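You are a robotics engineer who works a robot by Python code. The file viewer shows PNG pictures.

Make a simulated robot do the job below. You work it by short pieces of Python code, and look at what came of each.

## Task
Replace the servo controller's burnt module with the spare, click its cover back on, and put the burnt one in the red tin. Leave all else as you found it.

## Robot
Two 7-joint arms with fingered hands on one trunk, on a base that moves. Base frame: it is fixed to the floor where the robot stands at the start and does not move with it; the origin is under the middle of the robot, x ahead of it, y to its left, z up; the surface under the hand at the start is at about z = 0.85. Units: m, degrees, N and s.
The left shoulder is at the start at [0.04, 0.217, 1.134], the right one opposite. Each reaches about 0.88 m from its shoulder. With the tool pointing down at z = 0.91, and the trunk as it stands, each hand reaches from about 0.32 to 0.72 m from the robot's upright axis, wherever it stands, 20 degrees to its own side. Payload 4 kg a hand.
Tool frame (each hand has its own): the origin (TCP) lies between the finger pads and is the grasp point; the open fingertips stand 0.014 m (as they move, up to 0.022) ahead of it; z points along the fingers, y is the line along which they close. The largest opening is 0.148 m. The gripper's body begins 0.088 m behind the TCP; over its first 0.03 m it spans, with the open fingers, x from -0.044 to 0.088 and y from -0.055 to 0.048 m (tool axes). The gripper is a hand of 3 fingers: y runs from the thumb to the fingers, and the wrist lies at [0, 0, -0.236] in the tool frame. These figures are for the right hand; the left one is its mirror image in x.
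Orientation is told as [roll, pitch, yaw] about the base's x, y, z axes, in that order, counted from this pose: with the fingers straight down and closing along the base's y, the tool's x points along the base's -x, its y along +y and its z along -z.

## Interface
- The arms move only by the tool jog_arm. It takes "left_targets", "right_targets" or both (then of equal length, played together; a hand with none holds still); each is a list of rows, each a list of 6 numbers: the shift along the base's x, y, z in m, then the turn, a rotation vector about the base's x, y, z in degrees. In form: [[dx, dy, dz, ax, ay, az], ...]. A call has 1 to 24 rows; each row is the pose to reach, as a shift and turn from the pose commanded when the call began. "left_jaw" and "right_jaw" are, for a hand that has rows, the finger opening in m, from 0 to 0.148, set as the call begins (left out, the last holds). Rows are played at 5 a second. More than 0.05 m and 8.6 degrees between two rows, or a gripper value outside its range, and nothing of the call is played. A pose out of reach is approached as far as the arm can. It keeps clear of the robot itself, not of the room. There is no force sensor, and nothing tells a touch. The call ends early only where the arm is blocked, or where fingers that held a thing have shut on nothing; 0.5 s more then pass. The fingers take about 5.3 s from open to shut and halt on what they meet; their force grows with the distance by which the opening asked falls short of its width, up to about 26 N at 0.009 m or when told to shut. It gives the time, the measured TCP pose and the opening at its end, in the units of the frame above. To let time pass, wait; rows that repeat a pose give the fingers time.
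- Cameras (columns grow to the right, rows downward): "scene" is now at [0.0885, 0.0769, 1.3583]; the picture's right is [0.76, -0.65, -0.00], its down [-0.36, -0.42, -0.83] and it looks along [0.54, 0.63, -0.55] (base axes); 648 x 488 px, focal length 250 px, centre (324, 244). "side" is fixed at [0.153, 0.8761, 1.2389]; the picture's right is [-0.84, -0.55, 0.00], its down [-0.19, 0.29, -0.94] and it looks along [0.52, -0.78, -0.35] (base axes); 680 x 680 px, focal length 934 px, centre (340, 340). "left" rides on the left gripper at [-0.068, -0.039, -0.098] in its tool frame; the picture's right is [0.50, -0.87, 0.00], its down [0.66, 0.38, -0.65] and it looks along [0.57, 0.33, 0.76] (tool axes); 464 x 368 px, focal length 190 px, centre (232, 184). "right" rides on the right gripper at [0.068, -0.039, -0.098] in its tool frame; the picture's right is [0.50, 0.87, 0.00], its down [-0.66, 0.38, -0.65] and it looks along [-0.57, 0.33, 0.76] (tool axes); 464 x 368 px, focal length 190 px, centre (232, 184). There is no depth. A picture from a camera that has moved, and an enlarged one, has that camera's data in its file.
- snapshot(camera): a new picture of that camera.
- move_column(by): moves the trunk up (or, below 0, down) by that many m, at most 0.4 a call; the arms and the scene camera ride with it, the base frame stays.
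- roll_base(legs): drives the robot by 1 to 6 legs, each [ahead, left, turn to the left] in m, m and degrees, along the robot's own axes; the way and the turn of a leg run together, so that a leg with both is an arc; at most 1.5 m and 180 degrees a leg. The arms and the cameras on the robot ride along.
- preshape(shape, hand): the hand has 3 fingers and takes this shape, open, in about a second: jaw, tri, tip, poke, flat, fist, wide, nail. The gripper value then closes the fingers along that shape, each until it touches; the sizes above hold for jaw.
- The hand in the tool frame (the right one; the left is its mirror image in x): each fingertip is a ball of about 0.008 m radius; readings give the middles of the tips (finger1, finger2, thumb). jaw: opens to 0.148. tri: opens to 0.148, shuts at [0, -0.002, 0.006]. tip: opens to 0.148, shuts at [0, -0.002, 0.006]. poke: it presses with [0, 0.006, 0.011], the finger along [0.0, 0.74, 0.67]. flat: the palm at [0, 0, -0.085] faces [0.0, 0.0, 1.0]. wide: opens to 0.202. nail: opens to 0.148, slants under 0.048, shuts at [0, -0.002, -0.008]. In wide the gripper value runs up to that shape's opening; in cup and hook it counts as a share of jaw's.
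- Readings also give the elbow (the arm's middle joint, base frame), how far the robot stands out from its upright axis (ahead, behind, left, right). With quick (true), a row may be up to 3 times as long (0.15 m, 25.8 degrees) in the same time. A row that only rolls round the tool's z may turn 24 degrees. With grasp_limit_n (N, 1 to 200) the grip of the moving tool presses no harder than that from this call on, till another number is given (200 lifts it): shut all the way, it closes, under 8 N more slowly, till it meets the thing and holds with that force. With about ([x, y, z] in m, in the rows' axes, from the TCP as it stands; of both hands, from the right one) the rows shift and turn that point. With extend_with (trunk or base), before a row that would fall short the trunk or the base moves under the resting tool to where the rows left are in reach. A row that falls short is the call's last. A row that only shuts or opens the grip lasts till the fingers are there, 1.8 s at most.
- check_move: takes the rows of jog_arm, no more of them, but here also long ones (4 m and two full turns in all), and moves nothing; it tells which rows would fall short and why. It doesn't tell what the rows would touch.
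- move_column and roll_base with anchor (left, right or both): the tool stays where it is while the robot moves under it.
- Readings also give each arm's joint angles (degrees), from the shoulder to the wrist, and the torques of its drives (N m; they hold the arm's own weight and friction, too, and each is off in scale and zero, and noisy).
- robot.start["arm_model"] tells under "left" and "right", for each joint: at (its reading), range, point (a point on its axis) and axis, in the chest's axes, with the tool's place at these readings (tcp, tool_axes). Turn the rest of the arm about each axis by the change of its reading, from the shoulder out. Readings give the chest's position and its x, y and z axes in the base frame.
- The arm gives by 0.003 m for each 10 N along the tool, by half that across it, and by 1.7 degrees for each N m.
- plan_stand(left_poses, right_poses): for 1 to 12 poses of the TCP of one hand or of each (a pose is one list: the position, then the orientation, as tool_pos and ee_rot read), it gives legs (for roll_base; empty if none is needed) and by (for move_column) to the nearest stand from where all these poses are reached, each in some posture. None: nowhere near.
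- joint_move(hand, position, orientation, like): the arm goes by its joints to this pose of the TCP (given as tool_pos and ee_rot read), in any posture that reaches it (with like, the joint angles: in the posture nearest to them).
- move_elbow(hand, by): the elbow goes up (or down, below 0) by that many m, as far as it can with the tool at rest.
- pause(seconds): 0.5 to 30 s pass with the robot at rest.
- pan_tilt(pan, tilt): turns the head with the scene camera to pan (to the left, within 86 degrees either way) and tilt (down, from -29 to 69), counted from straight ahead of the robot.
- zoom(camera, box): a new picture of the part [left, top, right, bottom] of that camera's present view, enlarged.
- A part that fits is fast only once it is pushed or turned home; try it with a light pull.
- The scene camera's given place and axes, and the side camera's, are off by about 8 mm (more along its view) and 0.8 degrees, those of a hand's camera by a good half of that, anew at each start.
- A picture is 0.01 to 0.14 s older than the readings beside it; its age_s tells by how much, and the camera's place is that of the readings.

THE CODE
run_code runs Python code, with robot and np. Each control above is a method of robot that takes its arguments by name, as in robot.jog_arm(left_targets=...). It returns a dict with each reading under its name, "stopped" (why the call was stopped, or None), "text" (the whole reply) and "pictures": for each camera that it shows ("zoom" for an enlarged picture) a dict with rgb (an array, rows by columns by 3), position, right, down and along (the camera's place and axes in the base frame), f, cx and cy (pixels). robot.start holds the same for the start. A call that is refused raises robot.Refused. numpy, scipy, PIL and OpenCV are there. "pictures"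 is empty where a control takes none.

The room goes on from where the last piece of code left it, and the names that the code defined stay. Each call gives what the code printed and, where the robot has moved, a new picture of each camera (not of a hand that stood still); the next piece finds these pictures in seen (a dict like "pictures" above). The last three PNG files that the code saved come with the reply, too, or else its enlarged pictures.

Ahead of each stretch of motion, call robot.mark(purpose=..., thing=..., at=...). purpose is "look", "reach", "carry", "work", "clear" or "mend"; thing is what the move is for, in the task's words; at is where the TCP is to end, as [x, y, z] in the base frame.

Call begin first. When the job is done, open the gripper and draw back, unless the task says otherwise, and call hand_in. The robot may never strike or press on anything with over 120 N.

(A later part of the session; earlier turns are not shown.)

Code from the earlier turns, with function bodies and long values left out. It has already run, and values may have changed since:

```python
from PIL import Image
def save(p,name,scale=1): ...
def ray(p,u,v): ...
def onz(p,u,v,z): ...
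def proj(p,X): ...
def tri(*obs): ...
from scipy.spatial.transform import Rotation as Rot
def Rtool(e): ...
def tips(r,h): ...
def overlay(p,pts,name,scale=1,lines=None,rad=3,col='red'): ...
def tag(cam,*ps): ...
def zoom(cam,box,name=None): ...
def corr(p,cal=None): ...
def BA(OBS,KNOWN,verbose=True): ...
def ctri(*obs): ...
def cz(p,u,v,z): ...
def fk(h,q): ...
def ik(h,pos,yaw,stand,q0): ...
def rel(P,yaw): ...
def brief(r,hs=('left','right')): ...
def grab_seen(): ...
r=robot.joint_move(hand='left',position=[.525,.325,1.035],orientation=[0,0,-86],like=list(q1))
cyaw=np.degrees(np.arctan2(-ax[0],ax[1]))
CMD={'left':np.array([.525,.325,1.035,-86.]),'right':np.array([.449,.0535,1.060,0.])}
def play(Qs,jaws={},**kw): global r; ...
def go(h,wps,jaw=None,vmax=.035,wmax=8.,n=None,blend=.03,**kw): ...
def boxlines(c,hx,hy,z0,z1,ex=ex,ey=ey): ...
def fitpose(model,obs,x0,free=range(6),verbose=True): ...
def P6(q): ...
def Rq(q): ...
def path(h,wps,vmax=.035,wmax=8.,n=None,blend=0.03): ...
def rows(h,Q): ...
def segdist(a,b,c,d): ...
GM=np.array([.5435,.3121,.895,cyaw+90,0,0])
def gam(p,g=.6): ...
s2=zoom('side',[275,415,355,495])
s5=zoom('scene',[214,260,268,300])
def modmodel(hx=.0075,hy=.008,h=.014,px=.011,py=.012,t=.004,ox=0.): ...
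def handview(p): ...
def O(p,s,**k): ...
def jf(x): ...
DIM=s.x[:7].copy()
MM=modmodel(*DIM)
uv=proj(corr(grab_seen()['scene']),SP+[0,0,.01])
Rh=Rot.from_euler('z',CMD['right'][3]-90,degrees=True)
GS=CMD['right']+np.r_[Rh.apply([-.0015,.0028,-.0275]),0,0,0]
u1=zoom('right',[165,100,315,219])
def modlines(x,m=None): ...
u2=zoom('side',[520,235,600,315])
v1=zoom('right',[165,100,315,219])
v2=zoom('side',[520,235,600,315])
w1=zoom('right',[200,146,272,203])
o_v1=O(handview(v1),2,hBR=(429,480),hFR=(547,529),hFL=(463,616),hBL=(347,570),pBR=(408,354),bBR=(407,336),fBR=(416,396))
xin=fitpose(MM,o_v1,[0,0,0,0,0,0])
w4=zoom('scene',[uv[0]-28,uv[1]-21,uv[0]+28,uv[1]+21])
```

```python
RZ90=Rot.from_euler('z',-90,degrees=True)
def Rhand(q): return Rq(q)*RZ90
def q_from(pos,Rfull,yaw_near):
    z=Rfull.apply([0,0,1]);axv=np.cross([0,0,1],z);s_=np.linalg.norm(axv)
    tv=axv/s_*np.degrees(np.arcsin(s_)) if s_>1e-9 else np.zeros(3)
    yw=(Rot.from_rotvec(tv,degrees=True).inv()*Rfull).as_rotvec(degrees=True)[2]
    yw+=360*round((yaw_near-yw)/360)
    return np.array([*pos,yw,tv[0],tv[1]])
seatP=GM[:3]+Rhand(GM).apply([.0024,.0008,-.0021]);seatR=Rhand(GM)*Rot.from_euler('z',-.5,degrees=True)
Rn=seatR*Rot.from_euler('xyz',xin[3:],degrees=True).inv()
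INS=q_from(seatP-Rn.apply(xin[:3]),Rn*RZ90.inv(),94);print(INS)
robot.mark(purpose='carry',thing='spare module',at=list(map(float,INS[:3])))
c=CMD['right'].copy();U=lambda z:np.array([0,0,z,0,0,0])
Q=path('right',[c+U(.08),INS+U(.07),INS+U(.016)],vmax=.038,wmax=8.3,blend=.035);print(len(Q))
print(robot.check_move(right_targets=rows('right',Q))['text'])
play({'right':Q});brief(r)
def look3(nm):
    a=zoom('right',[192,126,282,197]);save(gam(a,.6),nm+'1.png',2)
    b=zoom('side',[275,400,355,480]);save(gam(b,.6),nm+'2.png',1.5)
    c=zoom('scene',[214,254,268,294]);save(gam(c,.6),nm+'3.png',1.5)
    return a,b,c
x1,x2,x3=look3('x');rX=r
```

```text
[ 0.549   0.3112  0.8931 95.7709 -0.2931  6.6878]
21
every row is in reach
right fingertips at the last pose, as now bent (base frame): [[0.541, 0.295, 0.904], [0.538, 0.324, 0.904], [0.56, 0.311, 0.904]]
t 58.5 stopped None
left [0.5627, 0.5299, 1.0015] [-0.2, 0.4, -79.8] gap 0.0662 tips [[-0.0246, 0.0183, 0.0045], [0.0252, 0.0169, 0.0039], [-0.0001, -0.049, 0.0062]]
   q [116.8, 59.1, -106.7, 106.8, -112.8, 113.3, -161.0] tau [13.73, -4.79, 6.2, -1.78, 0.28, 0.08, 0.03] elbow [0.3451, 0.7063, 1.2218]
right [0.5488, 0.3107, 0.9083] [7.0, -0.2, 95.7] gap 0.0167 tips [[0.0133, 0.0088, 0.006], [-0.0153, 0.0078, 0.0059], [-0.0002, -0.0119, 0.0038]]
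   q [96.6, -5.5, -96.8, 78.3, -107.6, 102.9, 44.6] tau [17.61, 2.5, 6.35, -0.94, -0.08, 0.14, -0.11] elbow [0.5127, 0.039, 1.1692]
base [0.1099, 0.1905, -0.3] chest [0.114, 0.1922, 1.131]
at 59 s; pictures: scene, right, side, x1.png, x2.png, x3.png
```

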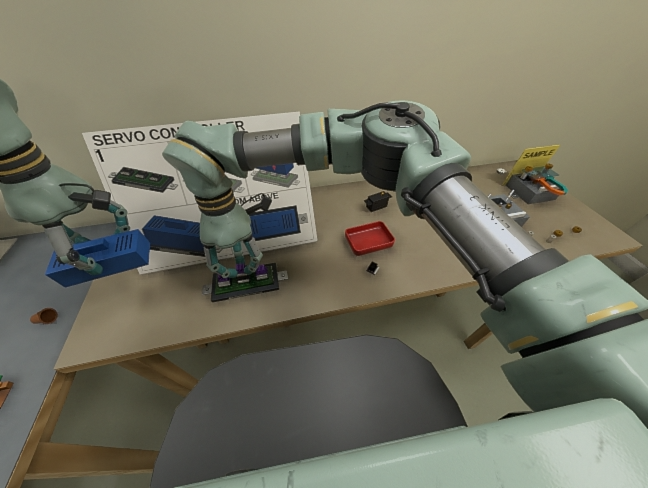

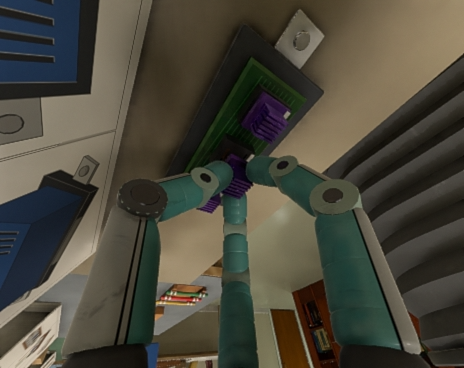

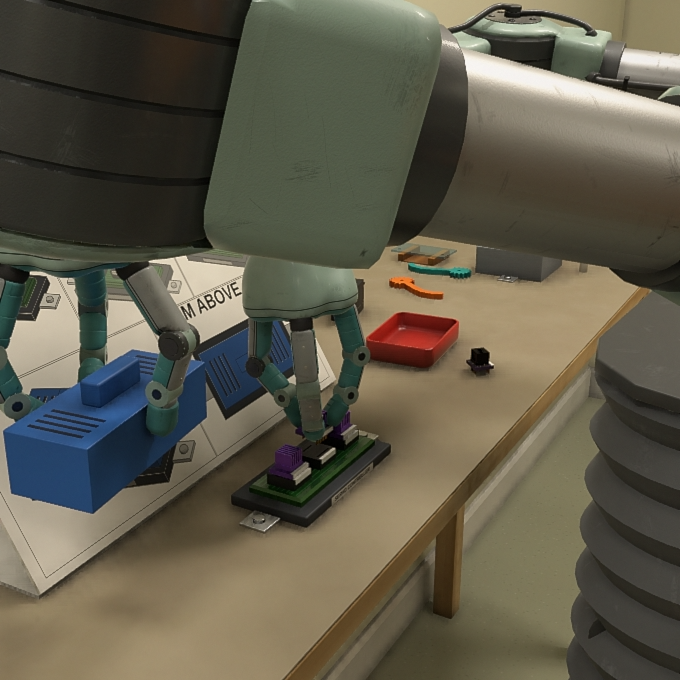

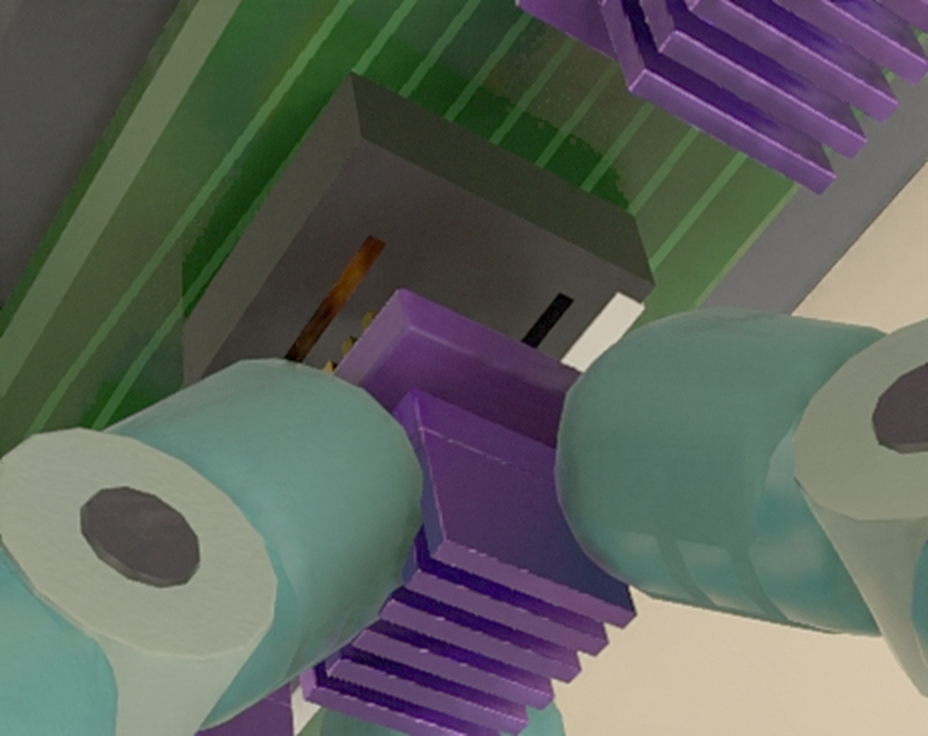

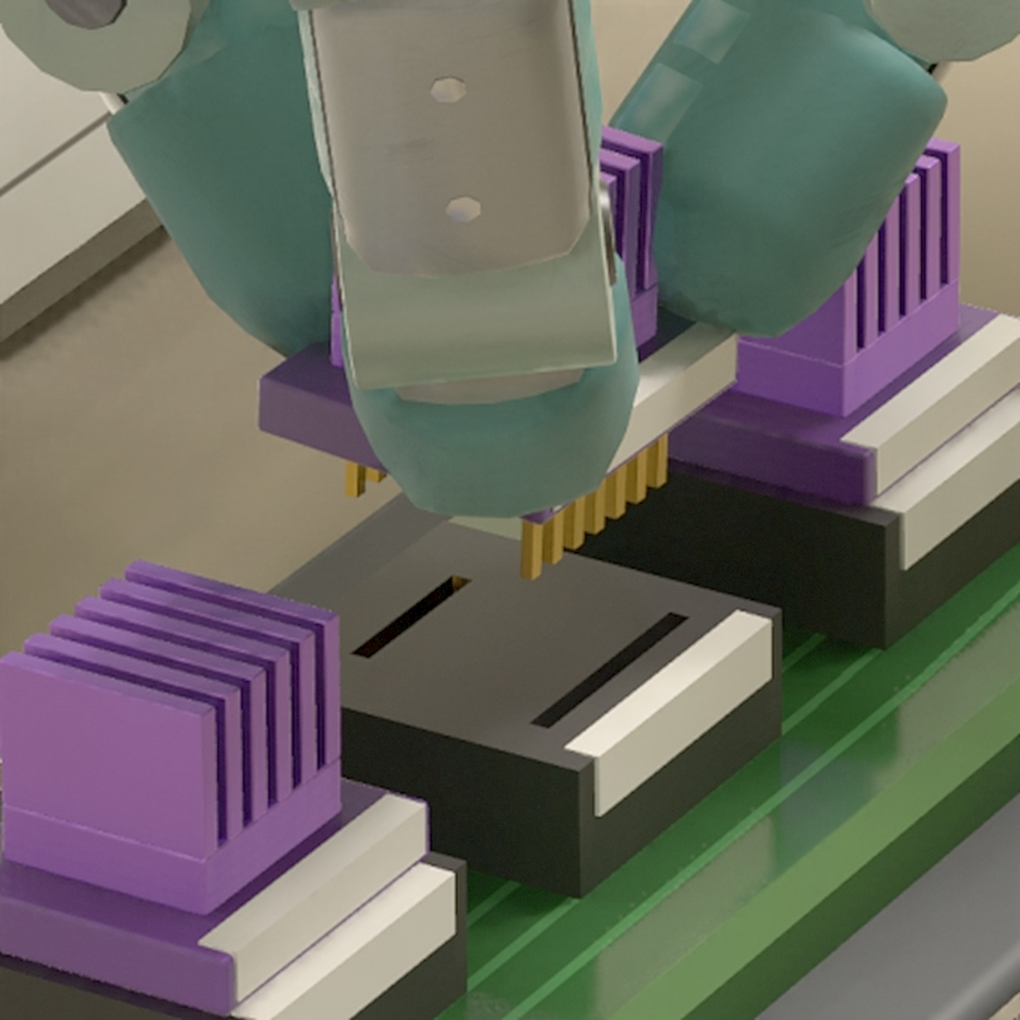

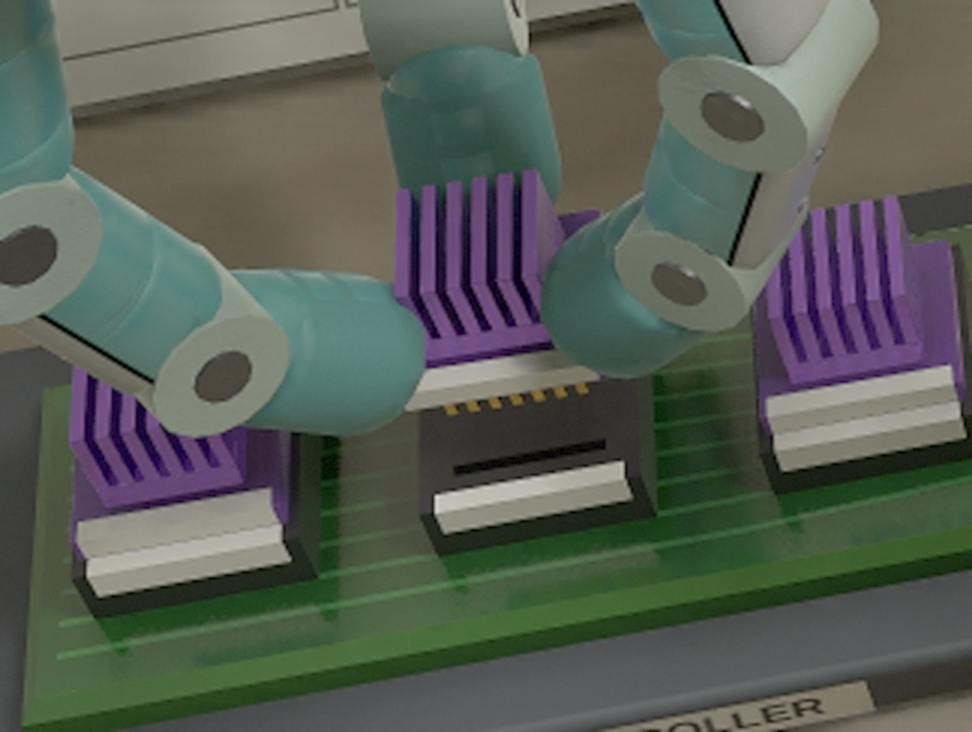

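```python
SK={}
for nm,a,b in [('sFL',(361,356),(445,368)),('sFR',(452,283),(596,340)),('sBL',(241,309),(465,262)),('sBR',(308,258),(572,242)),('kFL',(387,386),(412,411)),('kFR',(521,279),(633,371)),('kBR',(300,220),(626,199))]:
    SK[nm]=ctri((s2,*a),(s5,b[0]/1.5,b[1]/1.5))[0]
SC=np.mean([SK[k] for k in('sFL','sFR','sBL','sBR')],0)
Rs=Rot.from_euler('z',cyaw,degrees=True)
for k in SK: print(k,Rs.inv().apply(SK[k]-SC)*1000)
def anchor(p,s,W,**k):
    q=corr(p);d=np.array([np.array(v)/s-proj(q,W[n]) for n,v in k.items()]);m=d.mean(0)
    print(p['cam'],'shift px',np.round(m,1),'spread',np.round(np.abs(d-m).max(),1))
    o=dict(p);o['cx']=p['cx']+m[0];o['cy']=p['cy']+m[1];return o
ox=DIM[6]
MM.update(nFL=[ox-.0075,.00762,-.0238],nFR=[ox-.0075,-.00762,-.0238],nBL=[ox+.0075,.00508,-.0238],nBR=[ox+.0075,-.00508,-.0238])
A2=anchor(x2,1.5,SK,sFL=(541,725),sFR=(680,615),sBL=(361,655),sBR=(463,577),kFL=(580,769),kFR=(781,608))
A3=anchor(x3,1.5,SK,sFL=(454,471),sFR=(605,443),kFL=(420,514),kFR=(641,475))
A1=anchor(x1,2,SK,sBR=(378,240),sFR=(566,297),kBR=(359,138),kFR=(654,284))
ob2=O(A2,1.5,nFL=(531,574),nFR=(657,483),nBL=(354,492),pBL=(260,379),bBL=(260,429),pFR=(737,336),bFR=(737,384),hFR=(663,142))
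ob3=O(A3,1.5,nFL=(452,411),nFR=(583,390),bFR=(599,377),hBL=(397,190),hBR=(538,169),hFL=(395,299),hFR=(537,276),pBR=(598,210))
ob1=O(A1,2,nBR=(371,321),hBR=(443,542),hFR=(637,616),hBL=(305,697),pBR=(408,325),bBR=(400,288),fBR=(415,390))
def report(x):
    R=Rot.from_euler('xyz',x[3:],degrees=True);c=x[:3]+R.apply([ox,0,-.0238])
    print('  pins centre rel. socket mm',Rs.inv().apply(c-SC)*1000,'rot',(Rs.inv()*R).as_rotvec(degrees=True));return c,R
for ob in (ob2+ob3,ob2+ob1,ob1+ob3,ob1+ob2+ob3):
    xf=fitpose(MM,ob,[.546,.314,.91,0,0,4]);pc,pR=report(xf)
```

```text
sFL [-7.6409  8.8984 -0.0076]
sFR [-7.4839 -8.8854 -0.1212]
sBL [7.4876 6.4091 0.1261]
sBR [ 7.6372 -6.4221  0.0028]
kFL [-12.8872  12.8021  -0.1242]
kFR [-12.9199 -13.0877  -0.2061]
kBR [ 12.6453 -13.1118   0.063 ]
side shift px [1.7 0.9] spread 1.1
scene shift px [-0.7 -1.1] spread 0.6
right shift px [17.8  3.1] spread 2.1
fit [ 0.5474  0.3129  0.9104  0.0547 -2.597   2.2261] res mm [-0.  -0.2 -0.1 -0.2  0.2  0.  -0.2 -0.  -0.3  0.1  0.3 -0.2  0.1  0.
 -0.   0.4 -0.2 -0.1 -0.2 -0.1  0.8  0.4  0.1  0.  -0.2  0.   0.  -0.1
 -0.1 -0.  -0.1 -0.1]
  pins centre rel. socket mm [ 1.534  -0.9199 10.0064] rot [ 0.018  -2.5976 -1.617 ]
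fit [ 0.5469  0.3128  0.9104 -0.3261 -3.6453  1.2917] res mm [-0.1 -0.1  0.1 -0.2  0.4 -0.2  0.  -0.3 -0.1 -0.1  0.6 -0.   0.4  0.2
  0.5  0.7  0.1  0.  -0.3 -0.1 -0.1  0.1 -0.6  0.2 -0.2  0.1 -0.2 -0.
 -0.5 -0.2]
  pins centre rel. socket mm [ 1.4675 -1.135  10.0464] rot [-0.4071 -3.6374 -2.5624]
fit [ 0.5469  0.3127  0.9108 -0.1872 -3.1588  1.4159] res mm [ 0.3  0.2 -0.2 -0.   0.1  0.3 -0.5  0.3 -0.1  0.2 -0.1  0.1 -0.4 -0.1
 -0.1 -0.2 -0.1 -0.   0.8  0.6  0.3 -0.   0.   0.1  0.1 -0.1 -0.1  0.2
  0.2 -0.1]
  pins centre rel. socket mm [ 1.2879 -1.2414 10.4122] rot [-0.2541 -3.1544 -2.4332]
fit [ 0.5471  0.3128  0.9105 -0.2307 -3.2411  1.4029] res mm [ 0.1  0.1 -0.4 -0.2 -0.2  0.1 -0.7  0.2 -0.3  0.1 -0.3  0.  -0.6 -0.2
 -0.  -0.3  0.1 -0.3  0.4 -0.3 -0.  -0.3 -0.1 -0.2  0.5 -0.2  0.4  0.
  0.3  0.5 -0.2 -0.2 -0.2  0.   0.7  0.7  0.2  0.1 -0.1  0.2 -0.   0.
 -0.2  0.3  0.1 -0. ]
  pins centre rel. socket mm [ 1.4499 -1.1002 10.1438] rot [-0.2997 -3.2357 -2.4476]
at 59 s; pictures: none, as the robot has not moved
```

```python
def adjust(h,pivot,rv,d):
    # turn by rv (socket axes, degrees) about pivot, then shift by d (socket axes)
    q=CMD[h];dR=Rot.from_rotvec(Rs.apply(rv),degrees=True)
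    return q_from(pivot+dR.apply(q[:3]-pivot)+Rs.apply(d),dR*Rq(q),q[3])
tgt=adjust('right',pc+[0,-.001,0],[0.1,2.7,1.95],[-.0015,.001,-.007]);print(tgt)
go('right',[tgt],n=4);brief(r,['right'])
y1,y2,y3=look3('y')
```

```text
[ 0.5485  0.3122  0.902  97.7261 -0.6482  9.3726]
t 59.7 stopped None
right [0.5486, 0.3111, 0.9026] [9.2, -0.4, 97.2] gap 0.0167 tips [[0.0133, 0.0088, 0.006], [-0.0153, 0.0078, 0.0059], [-0.0002, -0.0119, 0.0038]]
   q [95.8, -6.3, -97.4, 75.5, -106.1, 103.7, 40.3] tau [16.95, 1.87, 6.32, -1.46, -0.02, 0.0, -0.11] elbow [0.5104, 0.0425, 1.1629]
base [0.1099, 0.1905, -0.3] chest [0.1141, 0.1923, 1.131]
at 60 s; pictures: scene, right, side, y1.png, y2.png, y3.png
```

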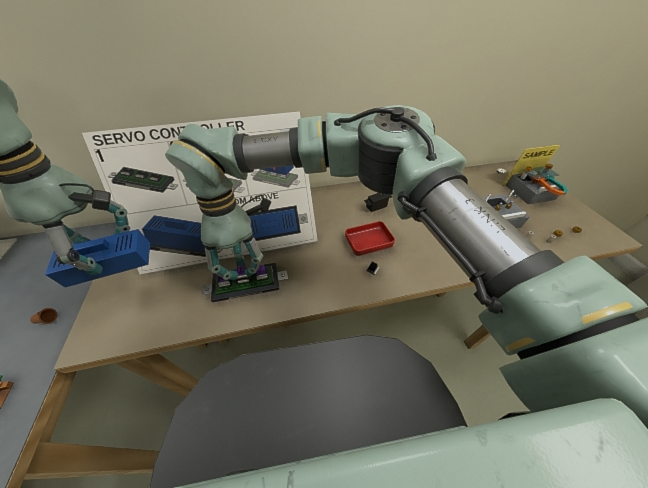

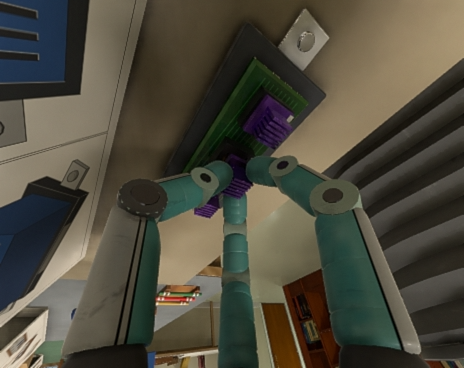

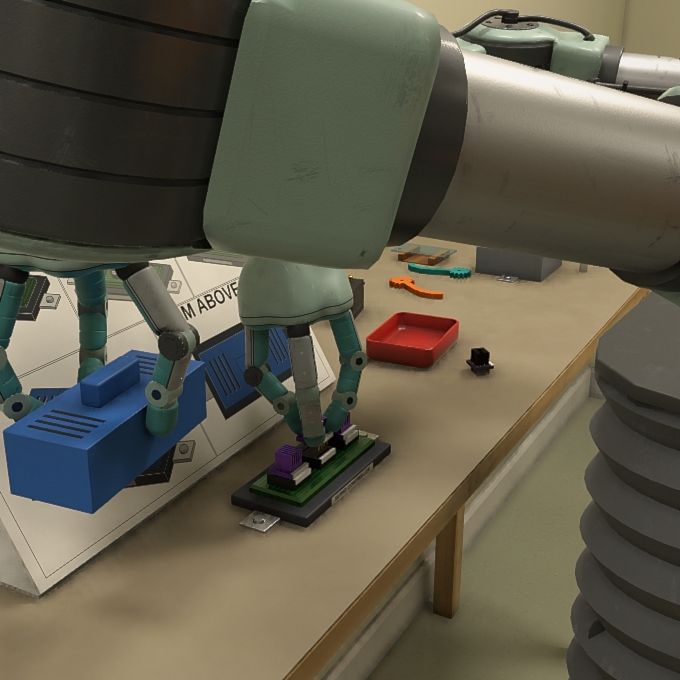

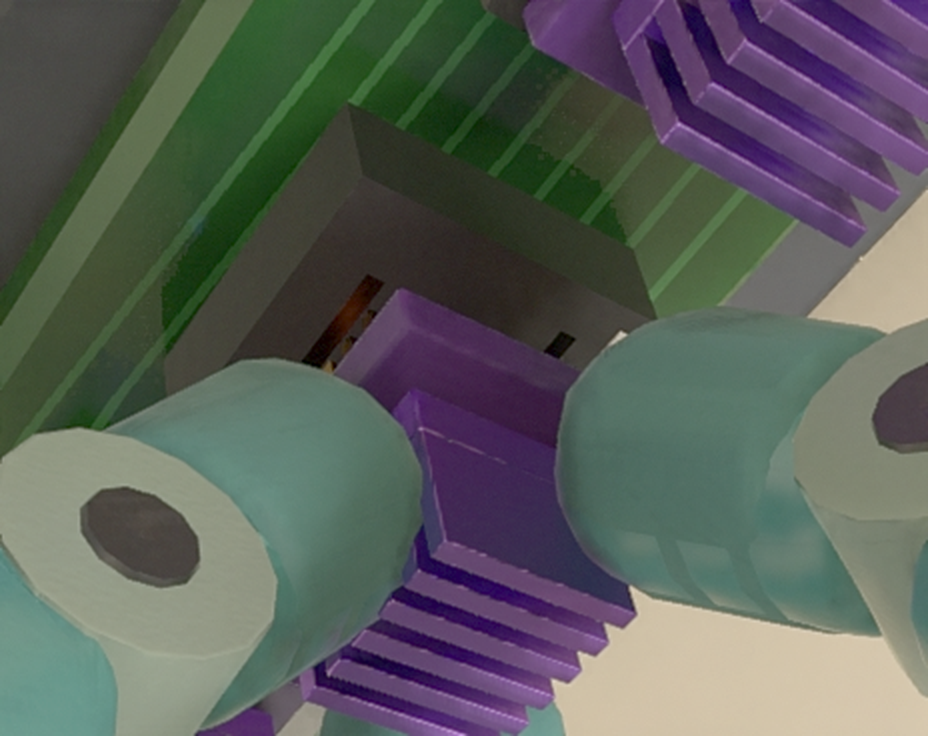

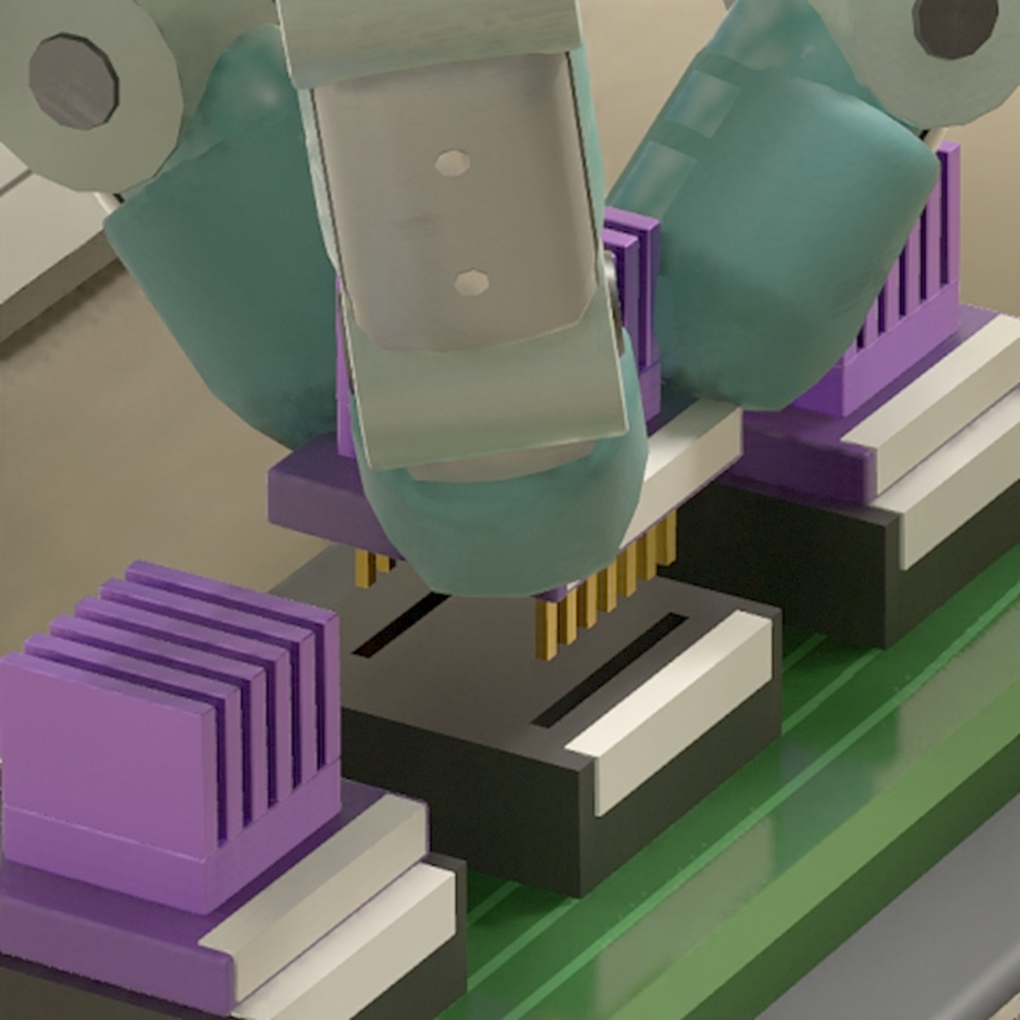

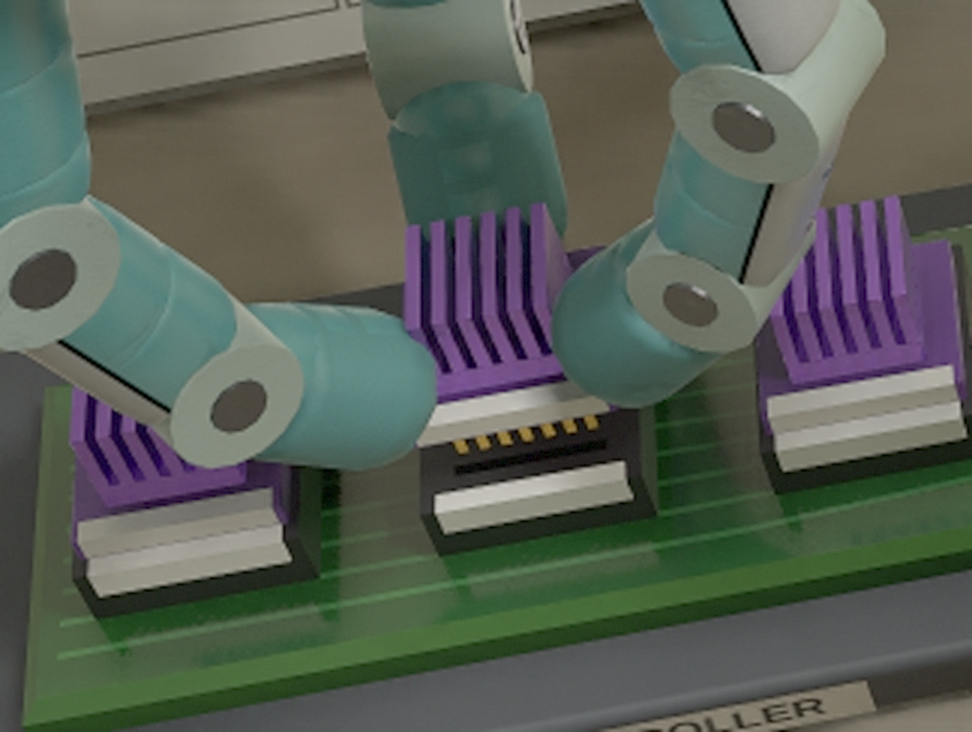

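```python
A2=anchor(y2,1.5,SK,sFL=(541,725),sFR=(680,615),sBL=(361,655),kFL=(580,769),kFR=(781,608))
A3=anchor(y3,1.5,SK,sFL=(455,471),sFR=(606,443),kFL=(421,514),kFR=(642,475))
A1=anchor(y1,2,SK,sBR=(376,278),sFR=(568,335),kBR=(360,176))
ob2=O(A2,1.5,nFL=(546,656),nFR=(667,562),nBL=(366,584),pBL=(268,470),bBL=(269,520),pFR=(741,408),bFR=(742,456),hFR=(660,220))
ob3=O(A3,1.5,nFL=(463,449),nFR=(593,425),bFR=(609,411),hBL=(406,227),hBR=(546,203),hFL=(405,335),hFR=(546,310))
for ob in (ob2+ob3,):
    xf=fitpose(MM,ob,[.546,.314,.91,0,0,4]);pc,pR=report(xf)
for n,a,b in [('FL',(546,656),(463,449)),('FR',(667,562),(593,425))]:
    X,e=ctri((A2,a[0]/1.5,a[1]/1.5),(A3,b[0]/1.5,b[1]/1.5));print(n,Rs.inv().apply(X-SC)*1000,e)
print('BR by hand camera',Rs.inv().apply(cz(A1,371/2,321/2,pc[2])-SC)*1000)
```

```text
side shift px [1.5 0.9] spread 1.2
scene shift px [-0.1 -0.9] spread 0.6
right shift px [ 8.3 -9.3] spread 2.2
fit [ 0.5468  0.3134  0.9047 -0.3647 -1.2567  3.5903] res mm [ 0.  -0.1 -0.  -0.1  0.2 -0.1 -0.   0.1 -0.1  0.3  0.4  0.1  0.3  0.4
  0.3  0.6 -0.3 -0.4 -0.3 -0.4  0.7  0.1 -0.1 -0.1 -0.4 -0.1  0.  -0.4
 -0.1 -0.4]
  pins centre rel. socket mm [ 0.406  -0.4857  4.301 ] rot [-0.3675 -1.2559 -0.2582]
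FL [-7.1092  7.0212  3.7683] [0.2 0.2]
FR [-7.1843 -8.2459  3.8496] [0.2 0.2]
BR by hand camera [ 8.0184 -5.8542  4.301 ]
at 60 s; pictures: none, as the robot has not moved
```

```python
a=adjust('right',pc,[0,0.5,0.2],[-.00045,.00065,-.002]);b=a+U(-.0055)
robot.mark(purpose='work',thing='spare module',at=list(map(float,(b+U(-.005))[:3])))
play({'right':np.array([a,a+U(-.0014),a+U(-.0028),a+U(-.0042),b])});brief(r,['right'])
y1,y2,y3=look3('y')
```

```text
t 60.8 stopped None
right [0.5479, 0.3119, 0.8973] [9.9, -0.4, 97.7] gap 0.0169 tips [[0.0133, 0.0088, 0.006], [-0.0153, 0.0078, 0.0059], [-0.0002, -0.0119, 0.0038]]
   q [95.2, -6.6, -97.7, 74.6, -105.8, 103.6, 39.2] tau [14.85, 0.92, 4.41, -1.05, -0.36, -0.27, -0.1] elbow [0.5065, 0.044, 1.1644]
base [0.1099, 0.1905, -0.3] chest [0.1135, 0.192, 1.131]
at 61 s; pictures: scene, right, side, y1.png, y2.png, y3.png
```

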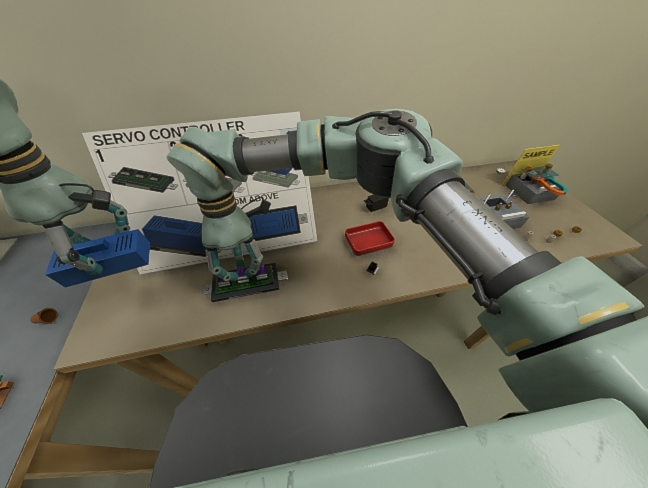

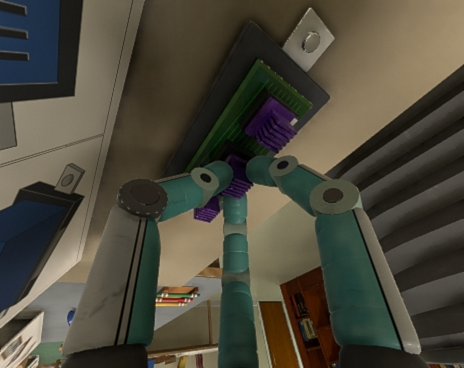

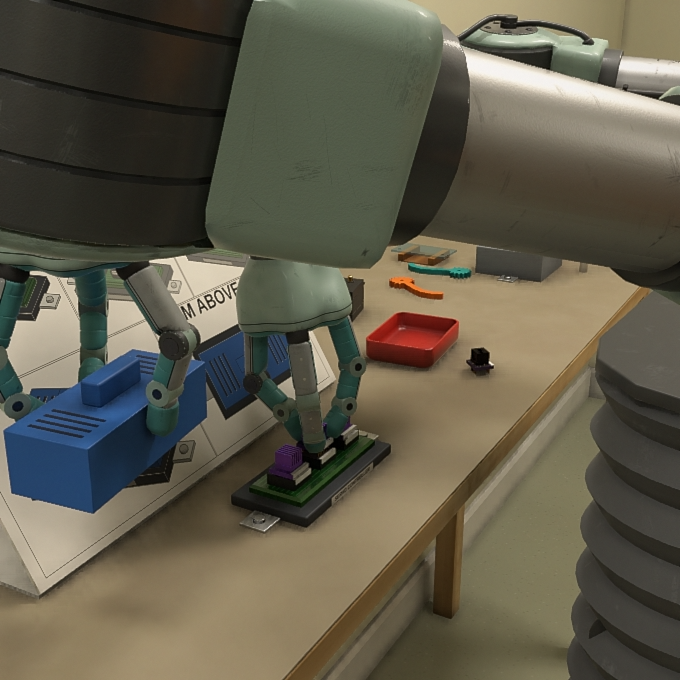

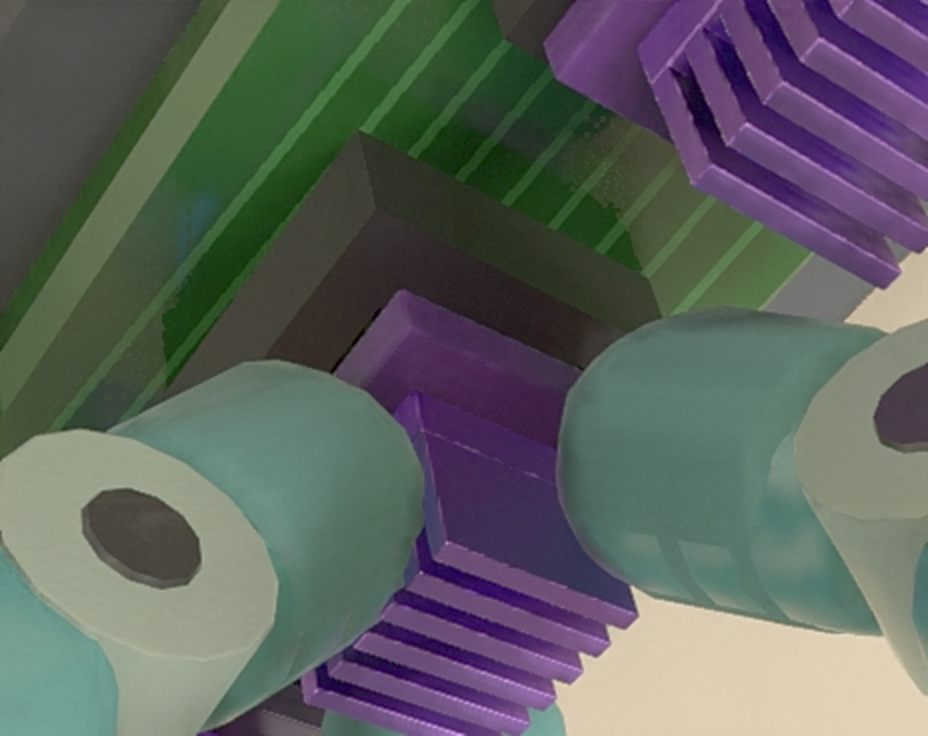

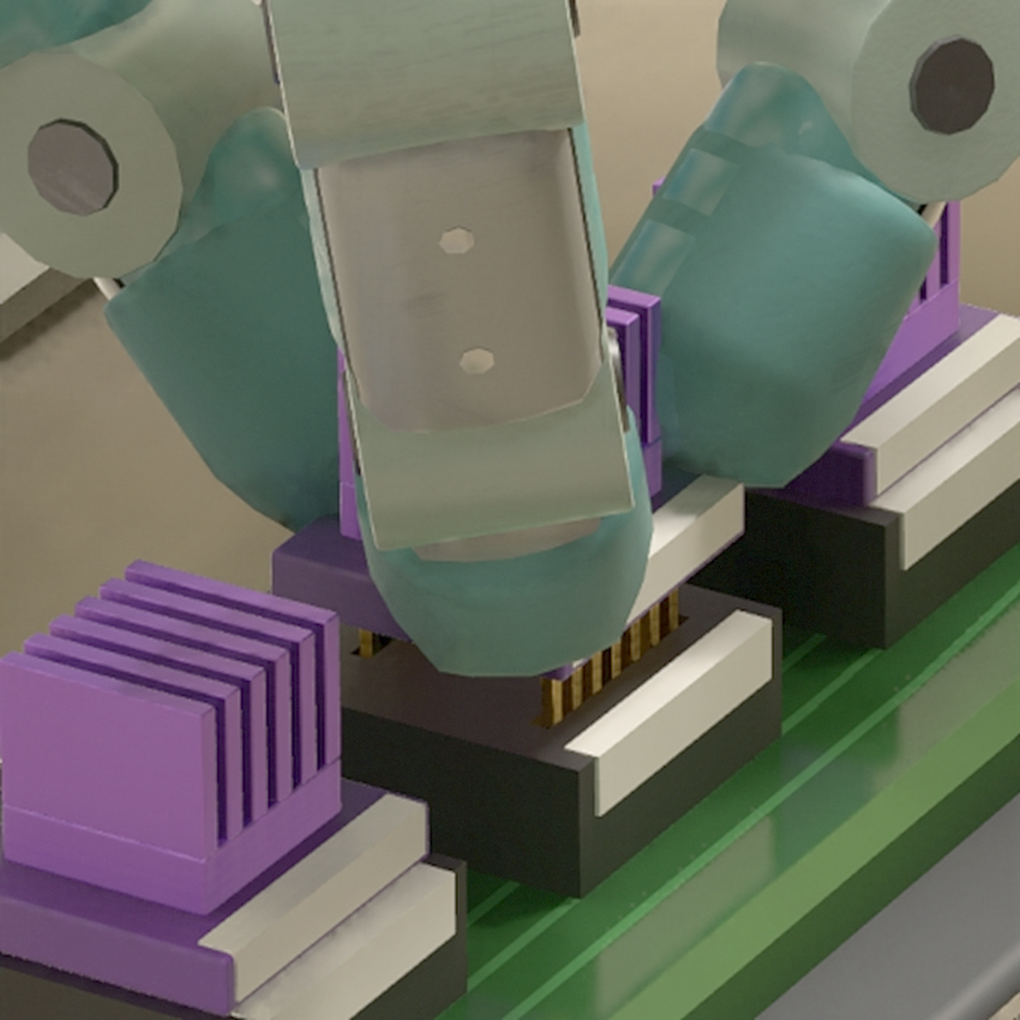

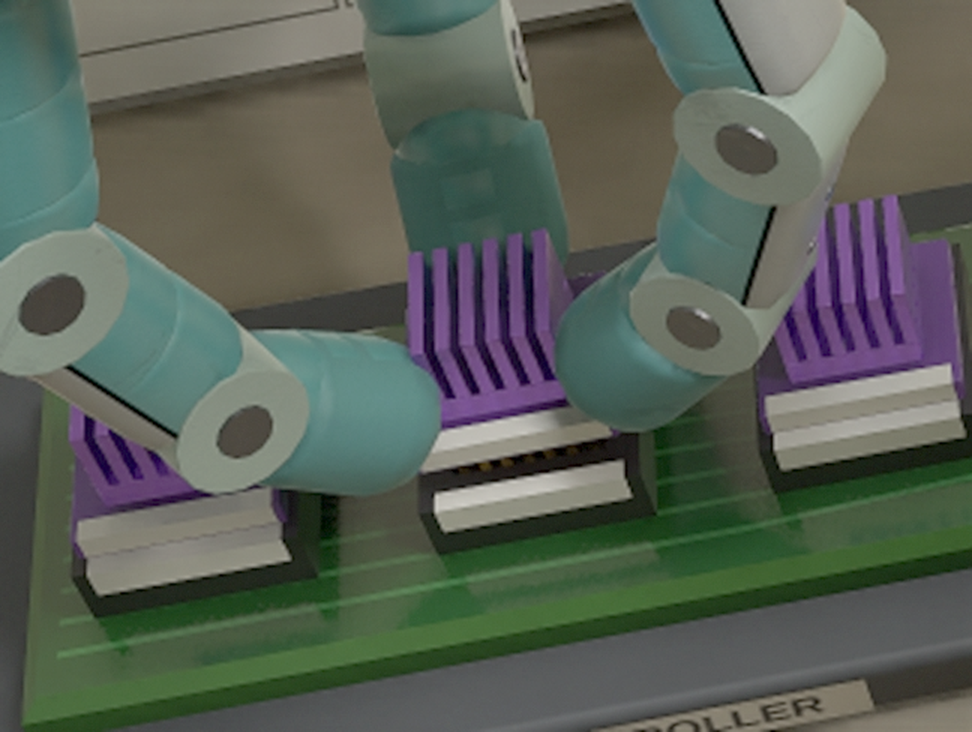

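```python
c=CMD['right'].copy()
go('right',[c+U(-.0075)],vmax=.0018);brief(r,['right']);print(CMD['right'])
y1,y2,y3=look3('y')
```

```text
t 62.1 stopped None
right [0.5483, 0.3112, 0.8921] [9.8, -0.4, 97.6] gap 0.0171 tips [[0.0133, 0.0088, 0.006], [-0.0153, 0.0078, 0.0059], [0.0007, -0.011, 0.0037]]
   q [94.6, -6.7, -98.0, 74.4, -106.1, 103.1, 39.4] tau [12.82, 1.1, 3.77, -0.29, -0.33, -0.49, -0.08] elbow [0.5083, 0.0448, 1.1569]
base [0.1099, 0.1905, -0.3] chest [0.1141, 0.1917, 1.1321]
[ 0.5482  0.3128  0.887  97.9262 -0.7153  9.8691]
at 62 s; pictures: scene, right, side, y1.png, y2.png, y3.png
```

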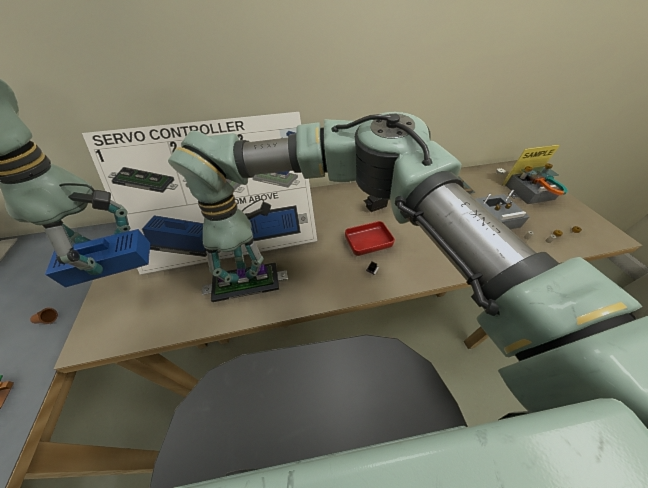

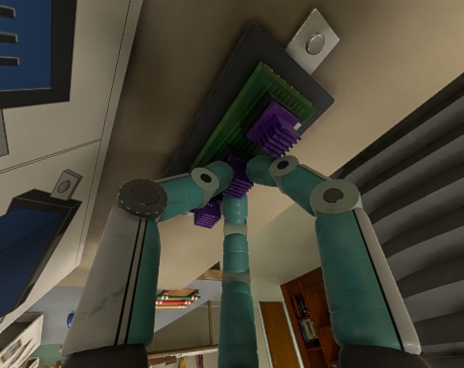

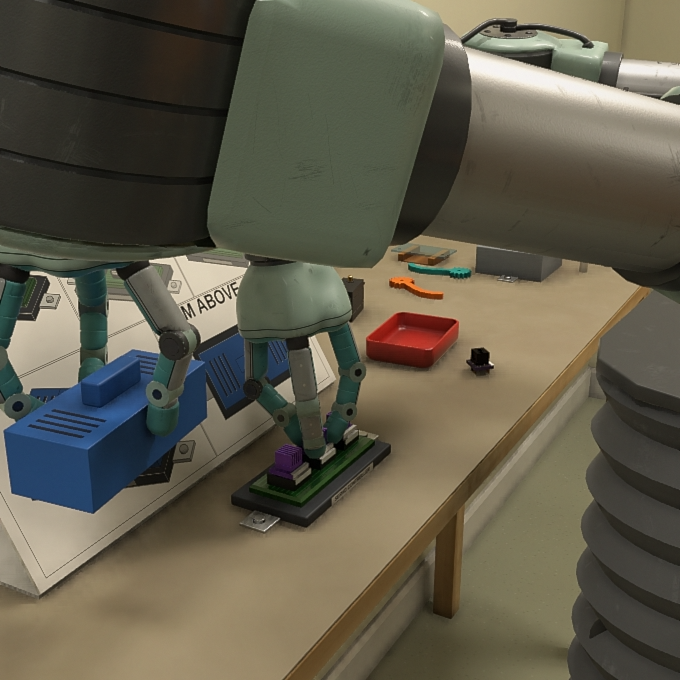

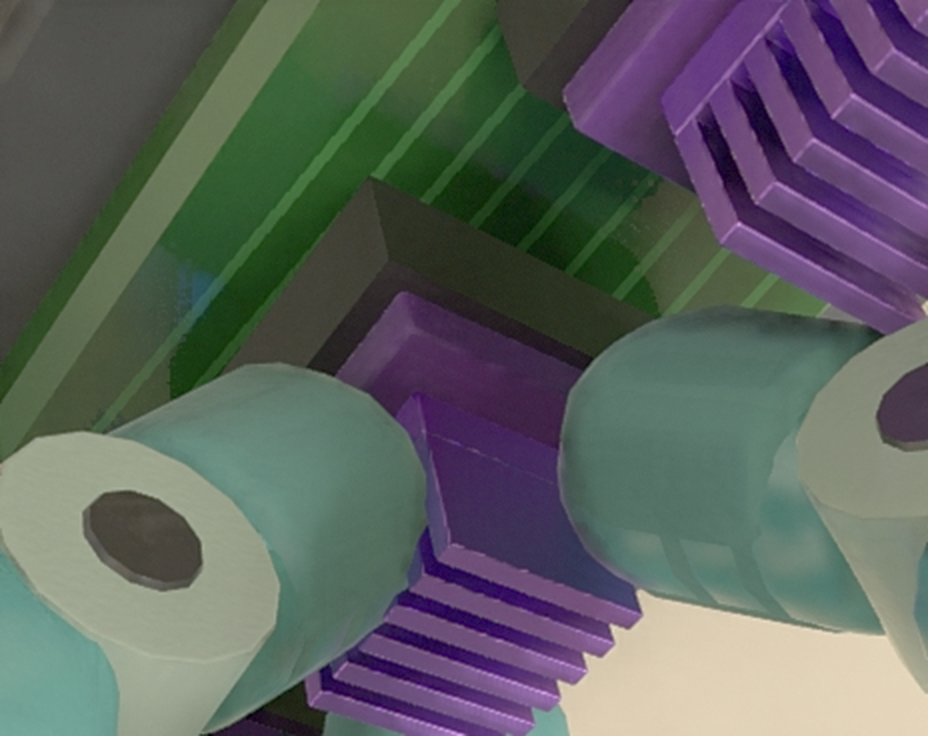

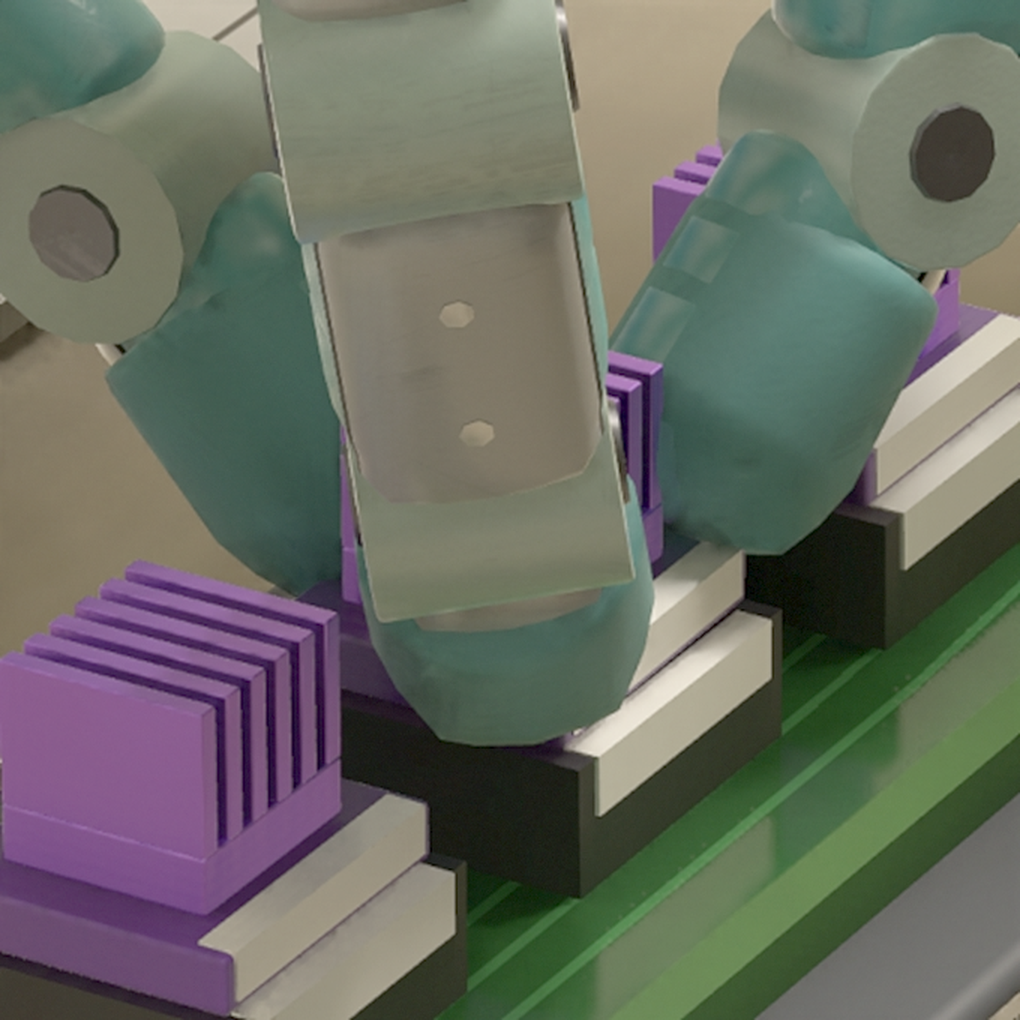

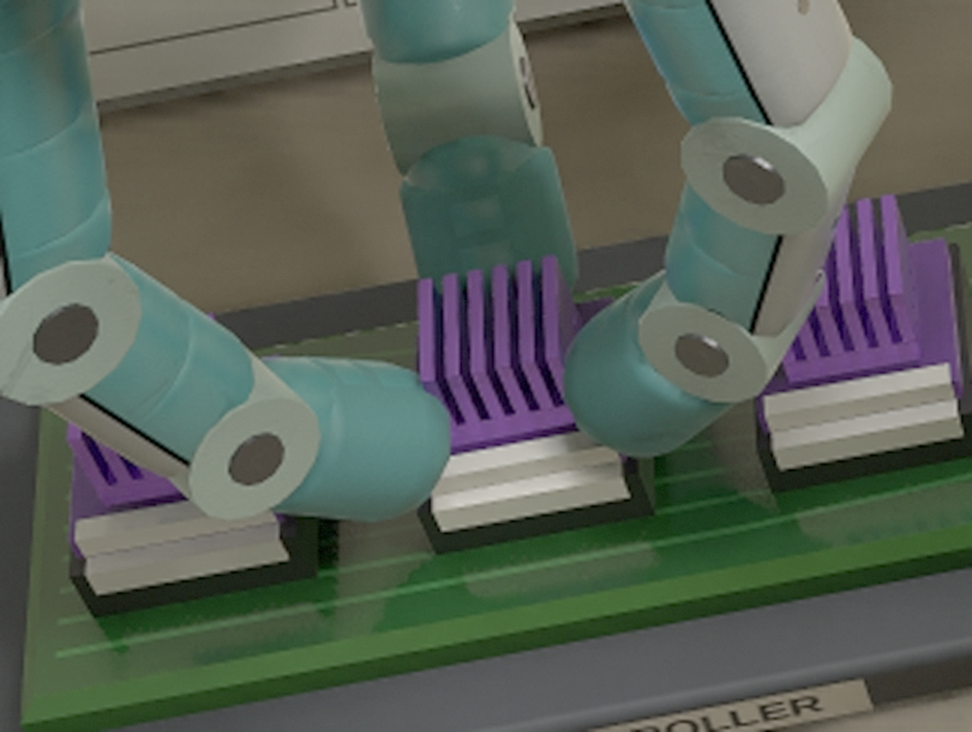

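```python
import cv2
c=CMD['right'].copy()
def corner(): return zoom('side',[318,422,348,452])
k0=corner()
go('right',[c+U(-.0025)],n=2);brief(r,['right']);k1=corner()
go('right',[c+U(.0065)],n=5);brief(r,['right']);print(CMD['right']);k2_=corner()
def strip(ps,name,g=.6,sc=.6):
    im=np.hstack([gam(p,g)['rgb'] for p in ps]);Image.fromarray(cv2.resize(im,None,fx=sc,fy=sc,interpolation=cv2.INTER_AREA)).save(name)
strip([k0,k1,k2_],'k.png')
def shift(pa,pb,box):
    A=cv2.cvtColor(np.asarray(pa['rgb']).astype('uint8'),cv2.COLOR_RGB2GRAY);B=cv2.cvtColor(np.asarray(pb['rgb']).astype('uint8'),cv2.COLOR_RGB2GRAY)
    l,t,rr,b=box;m=cv2.matchTemplate(B,A[t:b,l:rr],cv2.TM_CCOEFF_NORMED);_,v,_,loc=cv2.minMaxLoc(m);return (loc[0]-l,loc[1]-t,round(v,2))
print('heat sink corner shift, px at 29 px/mm',shift(k0,k1,(130,120,215,220)),shift(k0,k2_,(130,120,215,220)))
```

```text
t 62.8 stopped None
right [0.5484, 0.3113, 0.892] [9.8, -0.5, 97.6] gap 0.0172 tips [[0.0133, 0.0088, 0.006], [-0.0153, 0.0078, 0.0059], [0.0007, -0.011, 0.0037]]
   q [94.5, -6.7, -98.0, 74.2, -106.1, 103.1, 39.3] tau [10.45, 0.29, 1.96, 0.07, -0.6, -0.7, -0.04] elbow [0.5083, 0.0448, 1.1569]
base [0.1099, 0.1905, -0.3] chest [0.1141, 0.192, 1.1324]
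t 64.1 stopped None
right [0.5483, 0.3113, 0.8923] [9.9, -0.4, 97.7] gap 0.0169 tips [[0.0133, 0.0088, 0.006], [-0.0153, 0.0078, 0.0059], [0.0, -0.0121, 0.0042]]
   q [94.7, -6.7, -98.1, 74.5, -106.0, 103.2, 39.4] tau [18.52, 1.52, 6.99, -0.44, 0.0, -0.12, -0.03] elbow [0.5091, 0.043, 1.157]
base [0.1099, 0.1905, -0.3] chest [0.1158, 0.1924, 1.1323]
[ 0.5482  0.3128  0.8935 97.9262 -0.7153  9.8691]
heat sink corner shift, px at 29 px/mm (0, 13, 0.99) (-2, 12, 0.97)
at 64 s; pictures: scene, side, k.png
```

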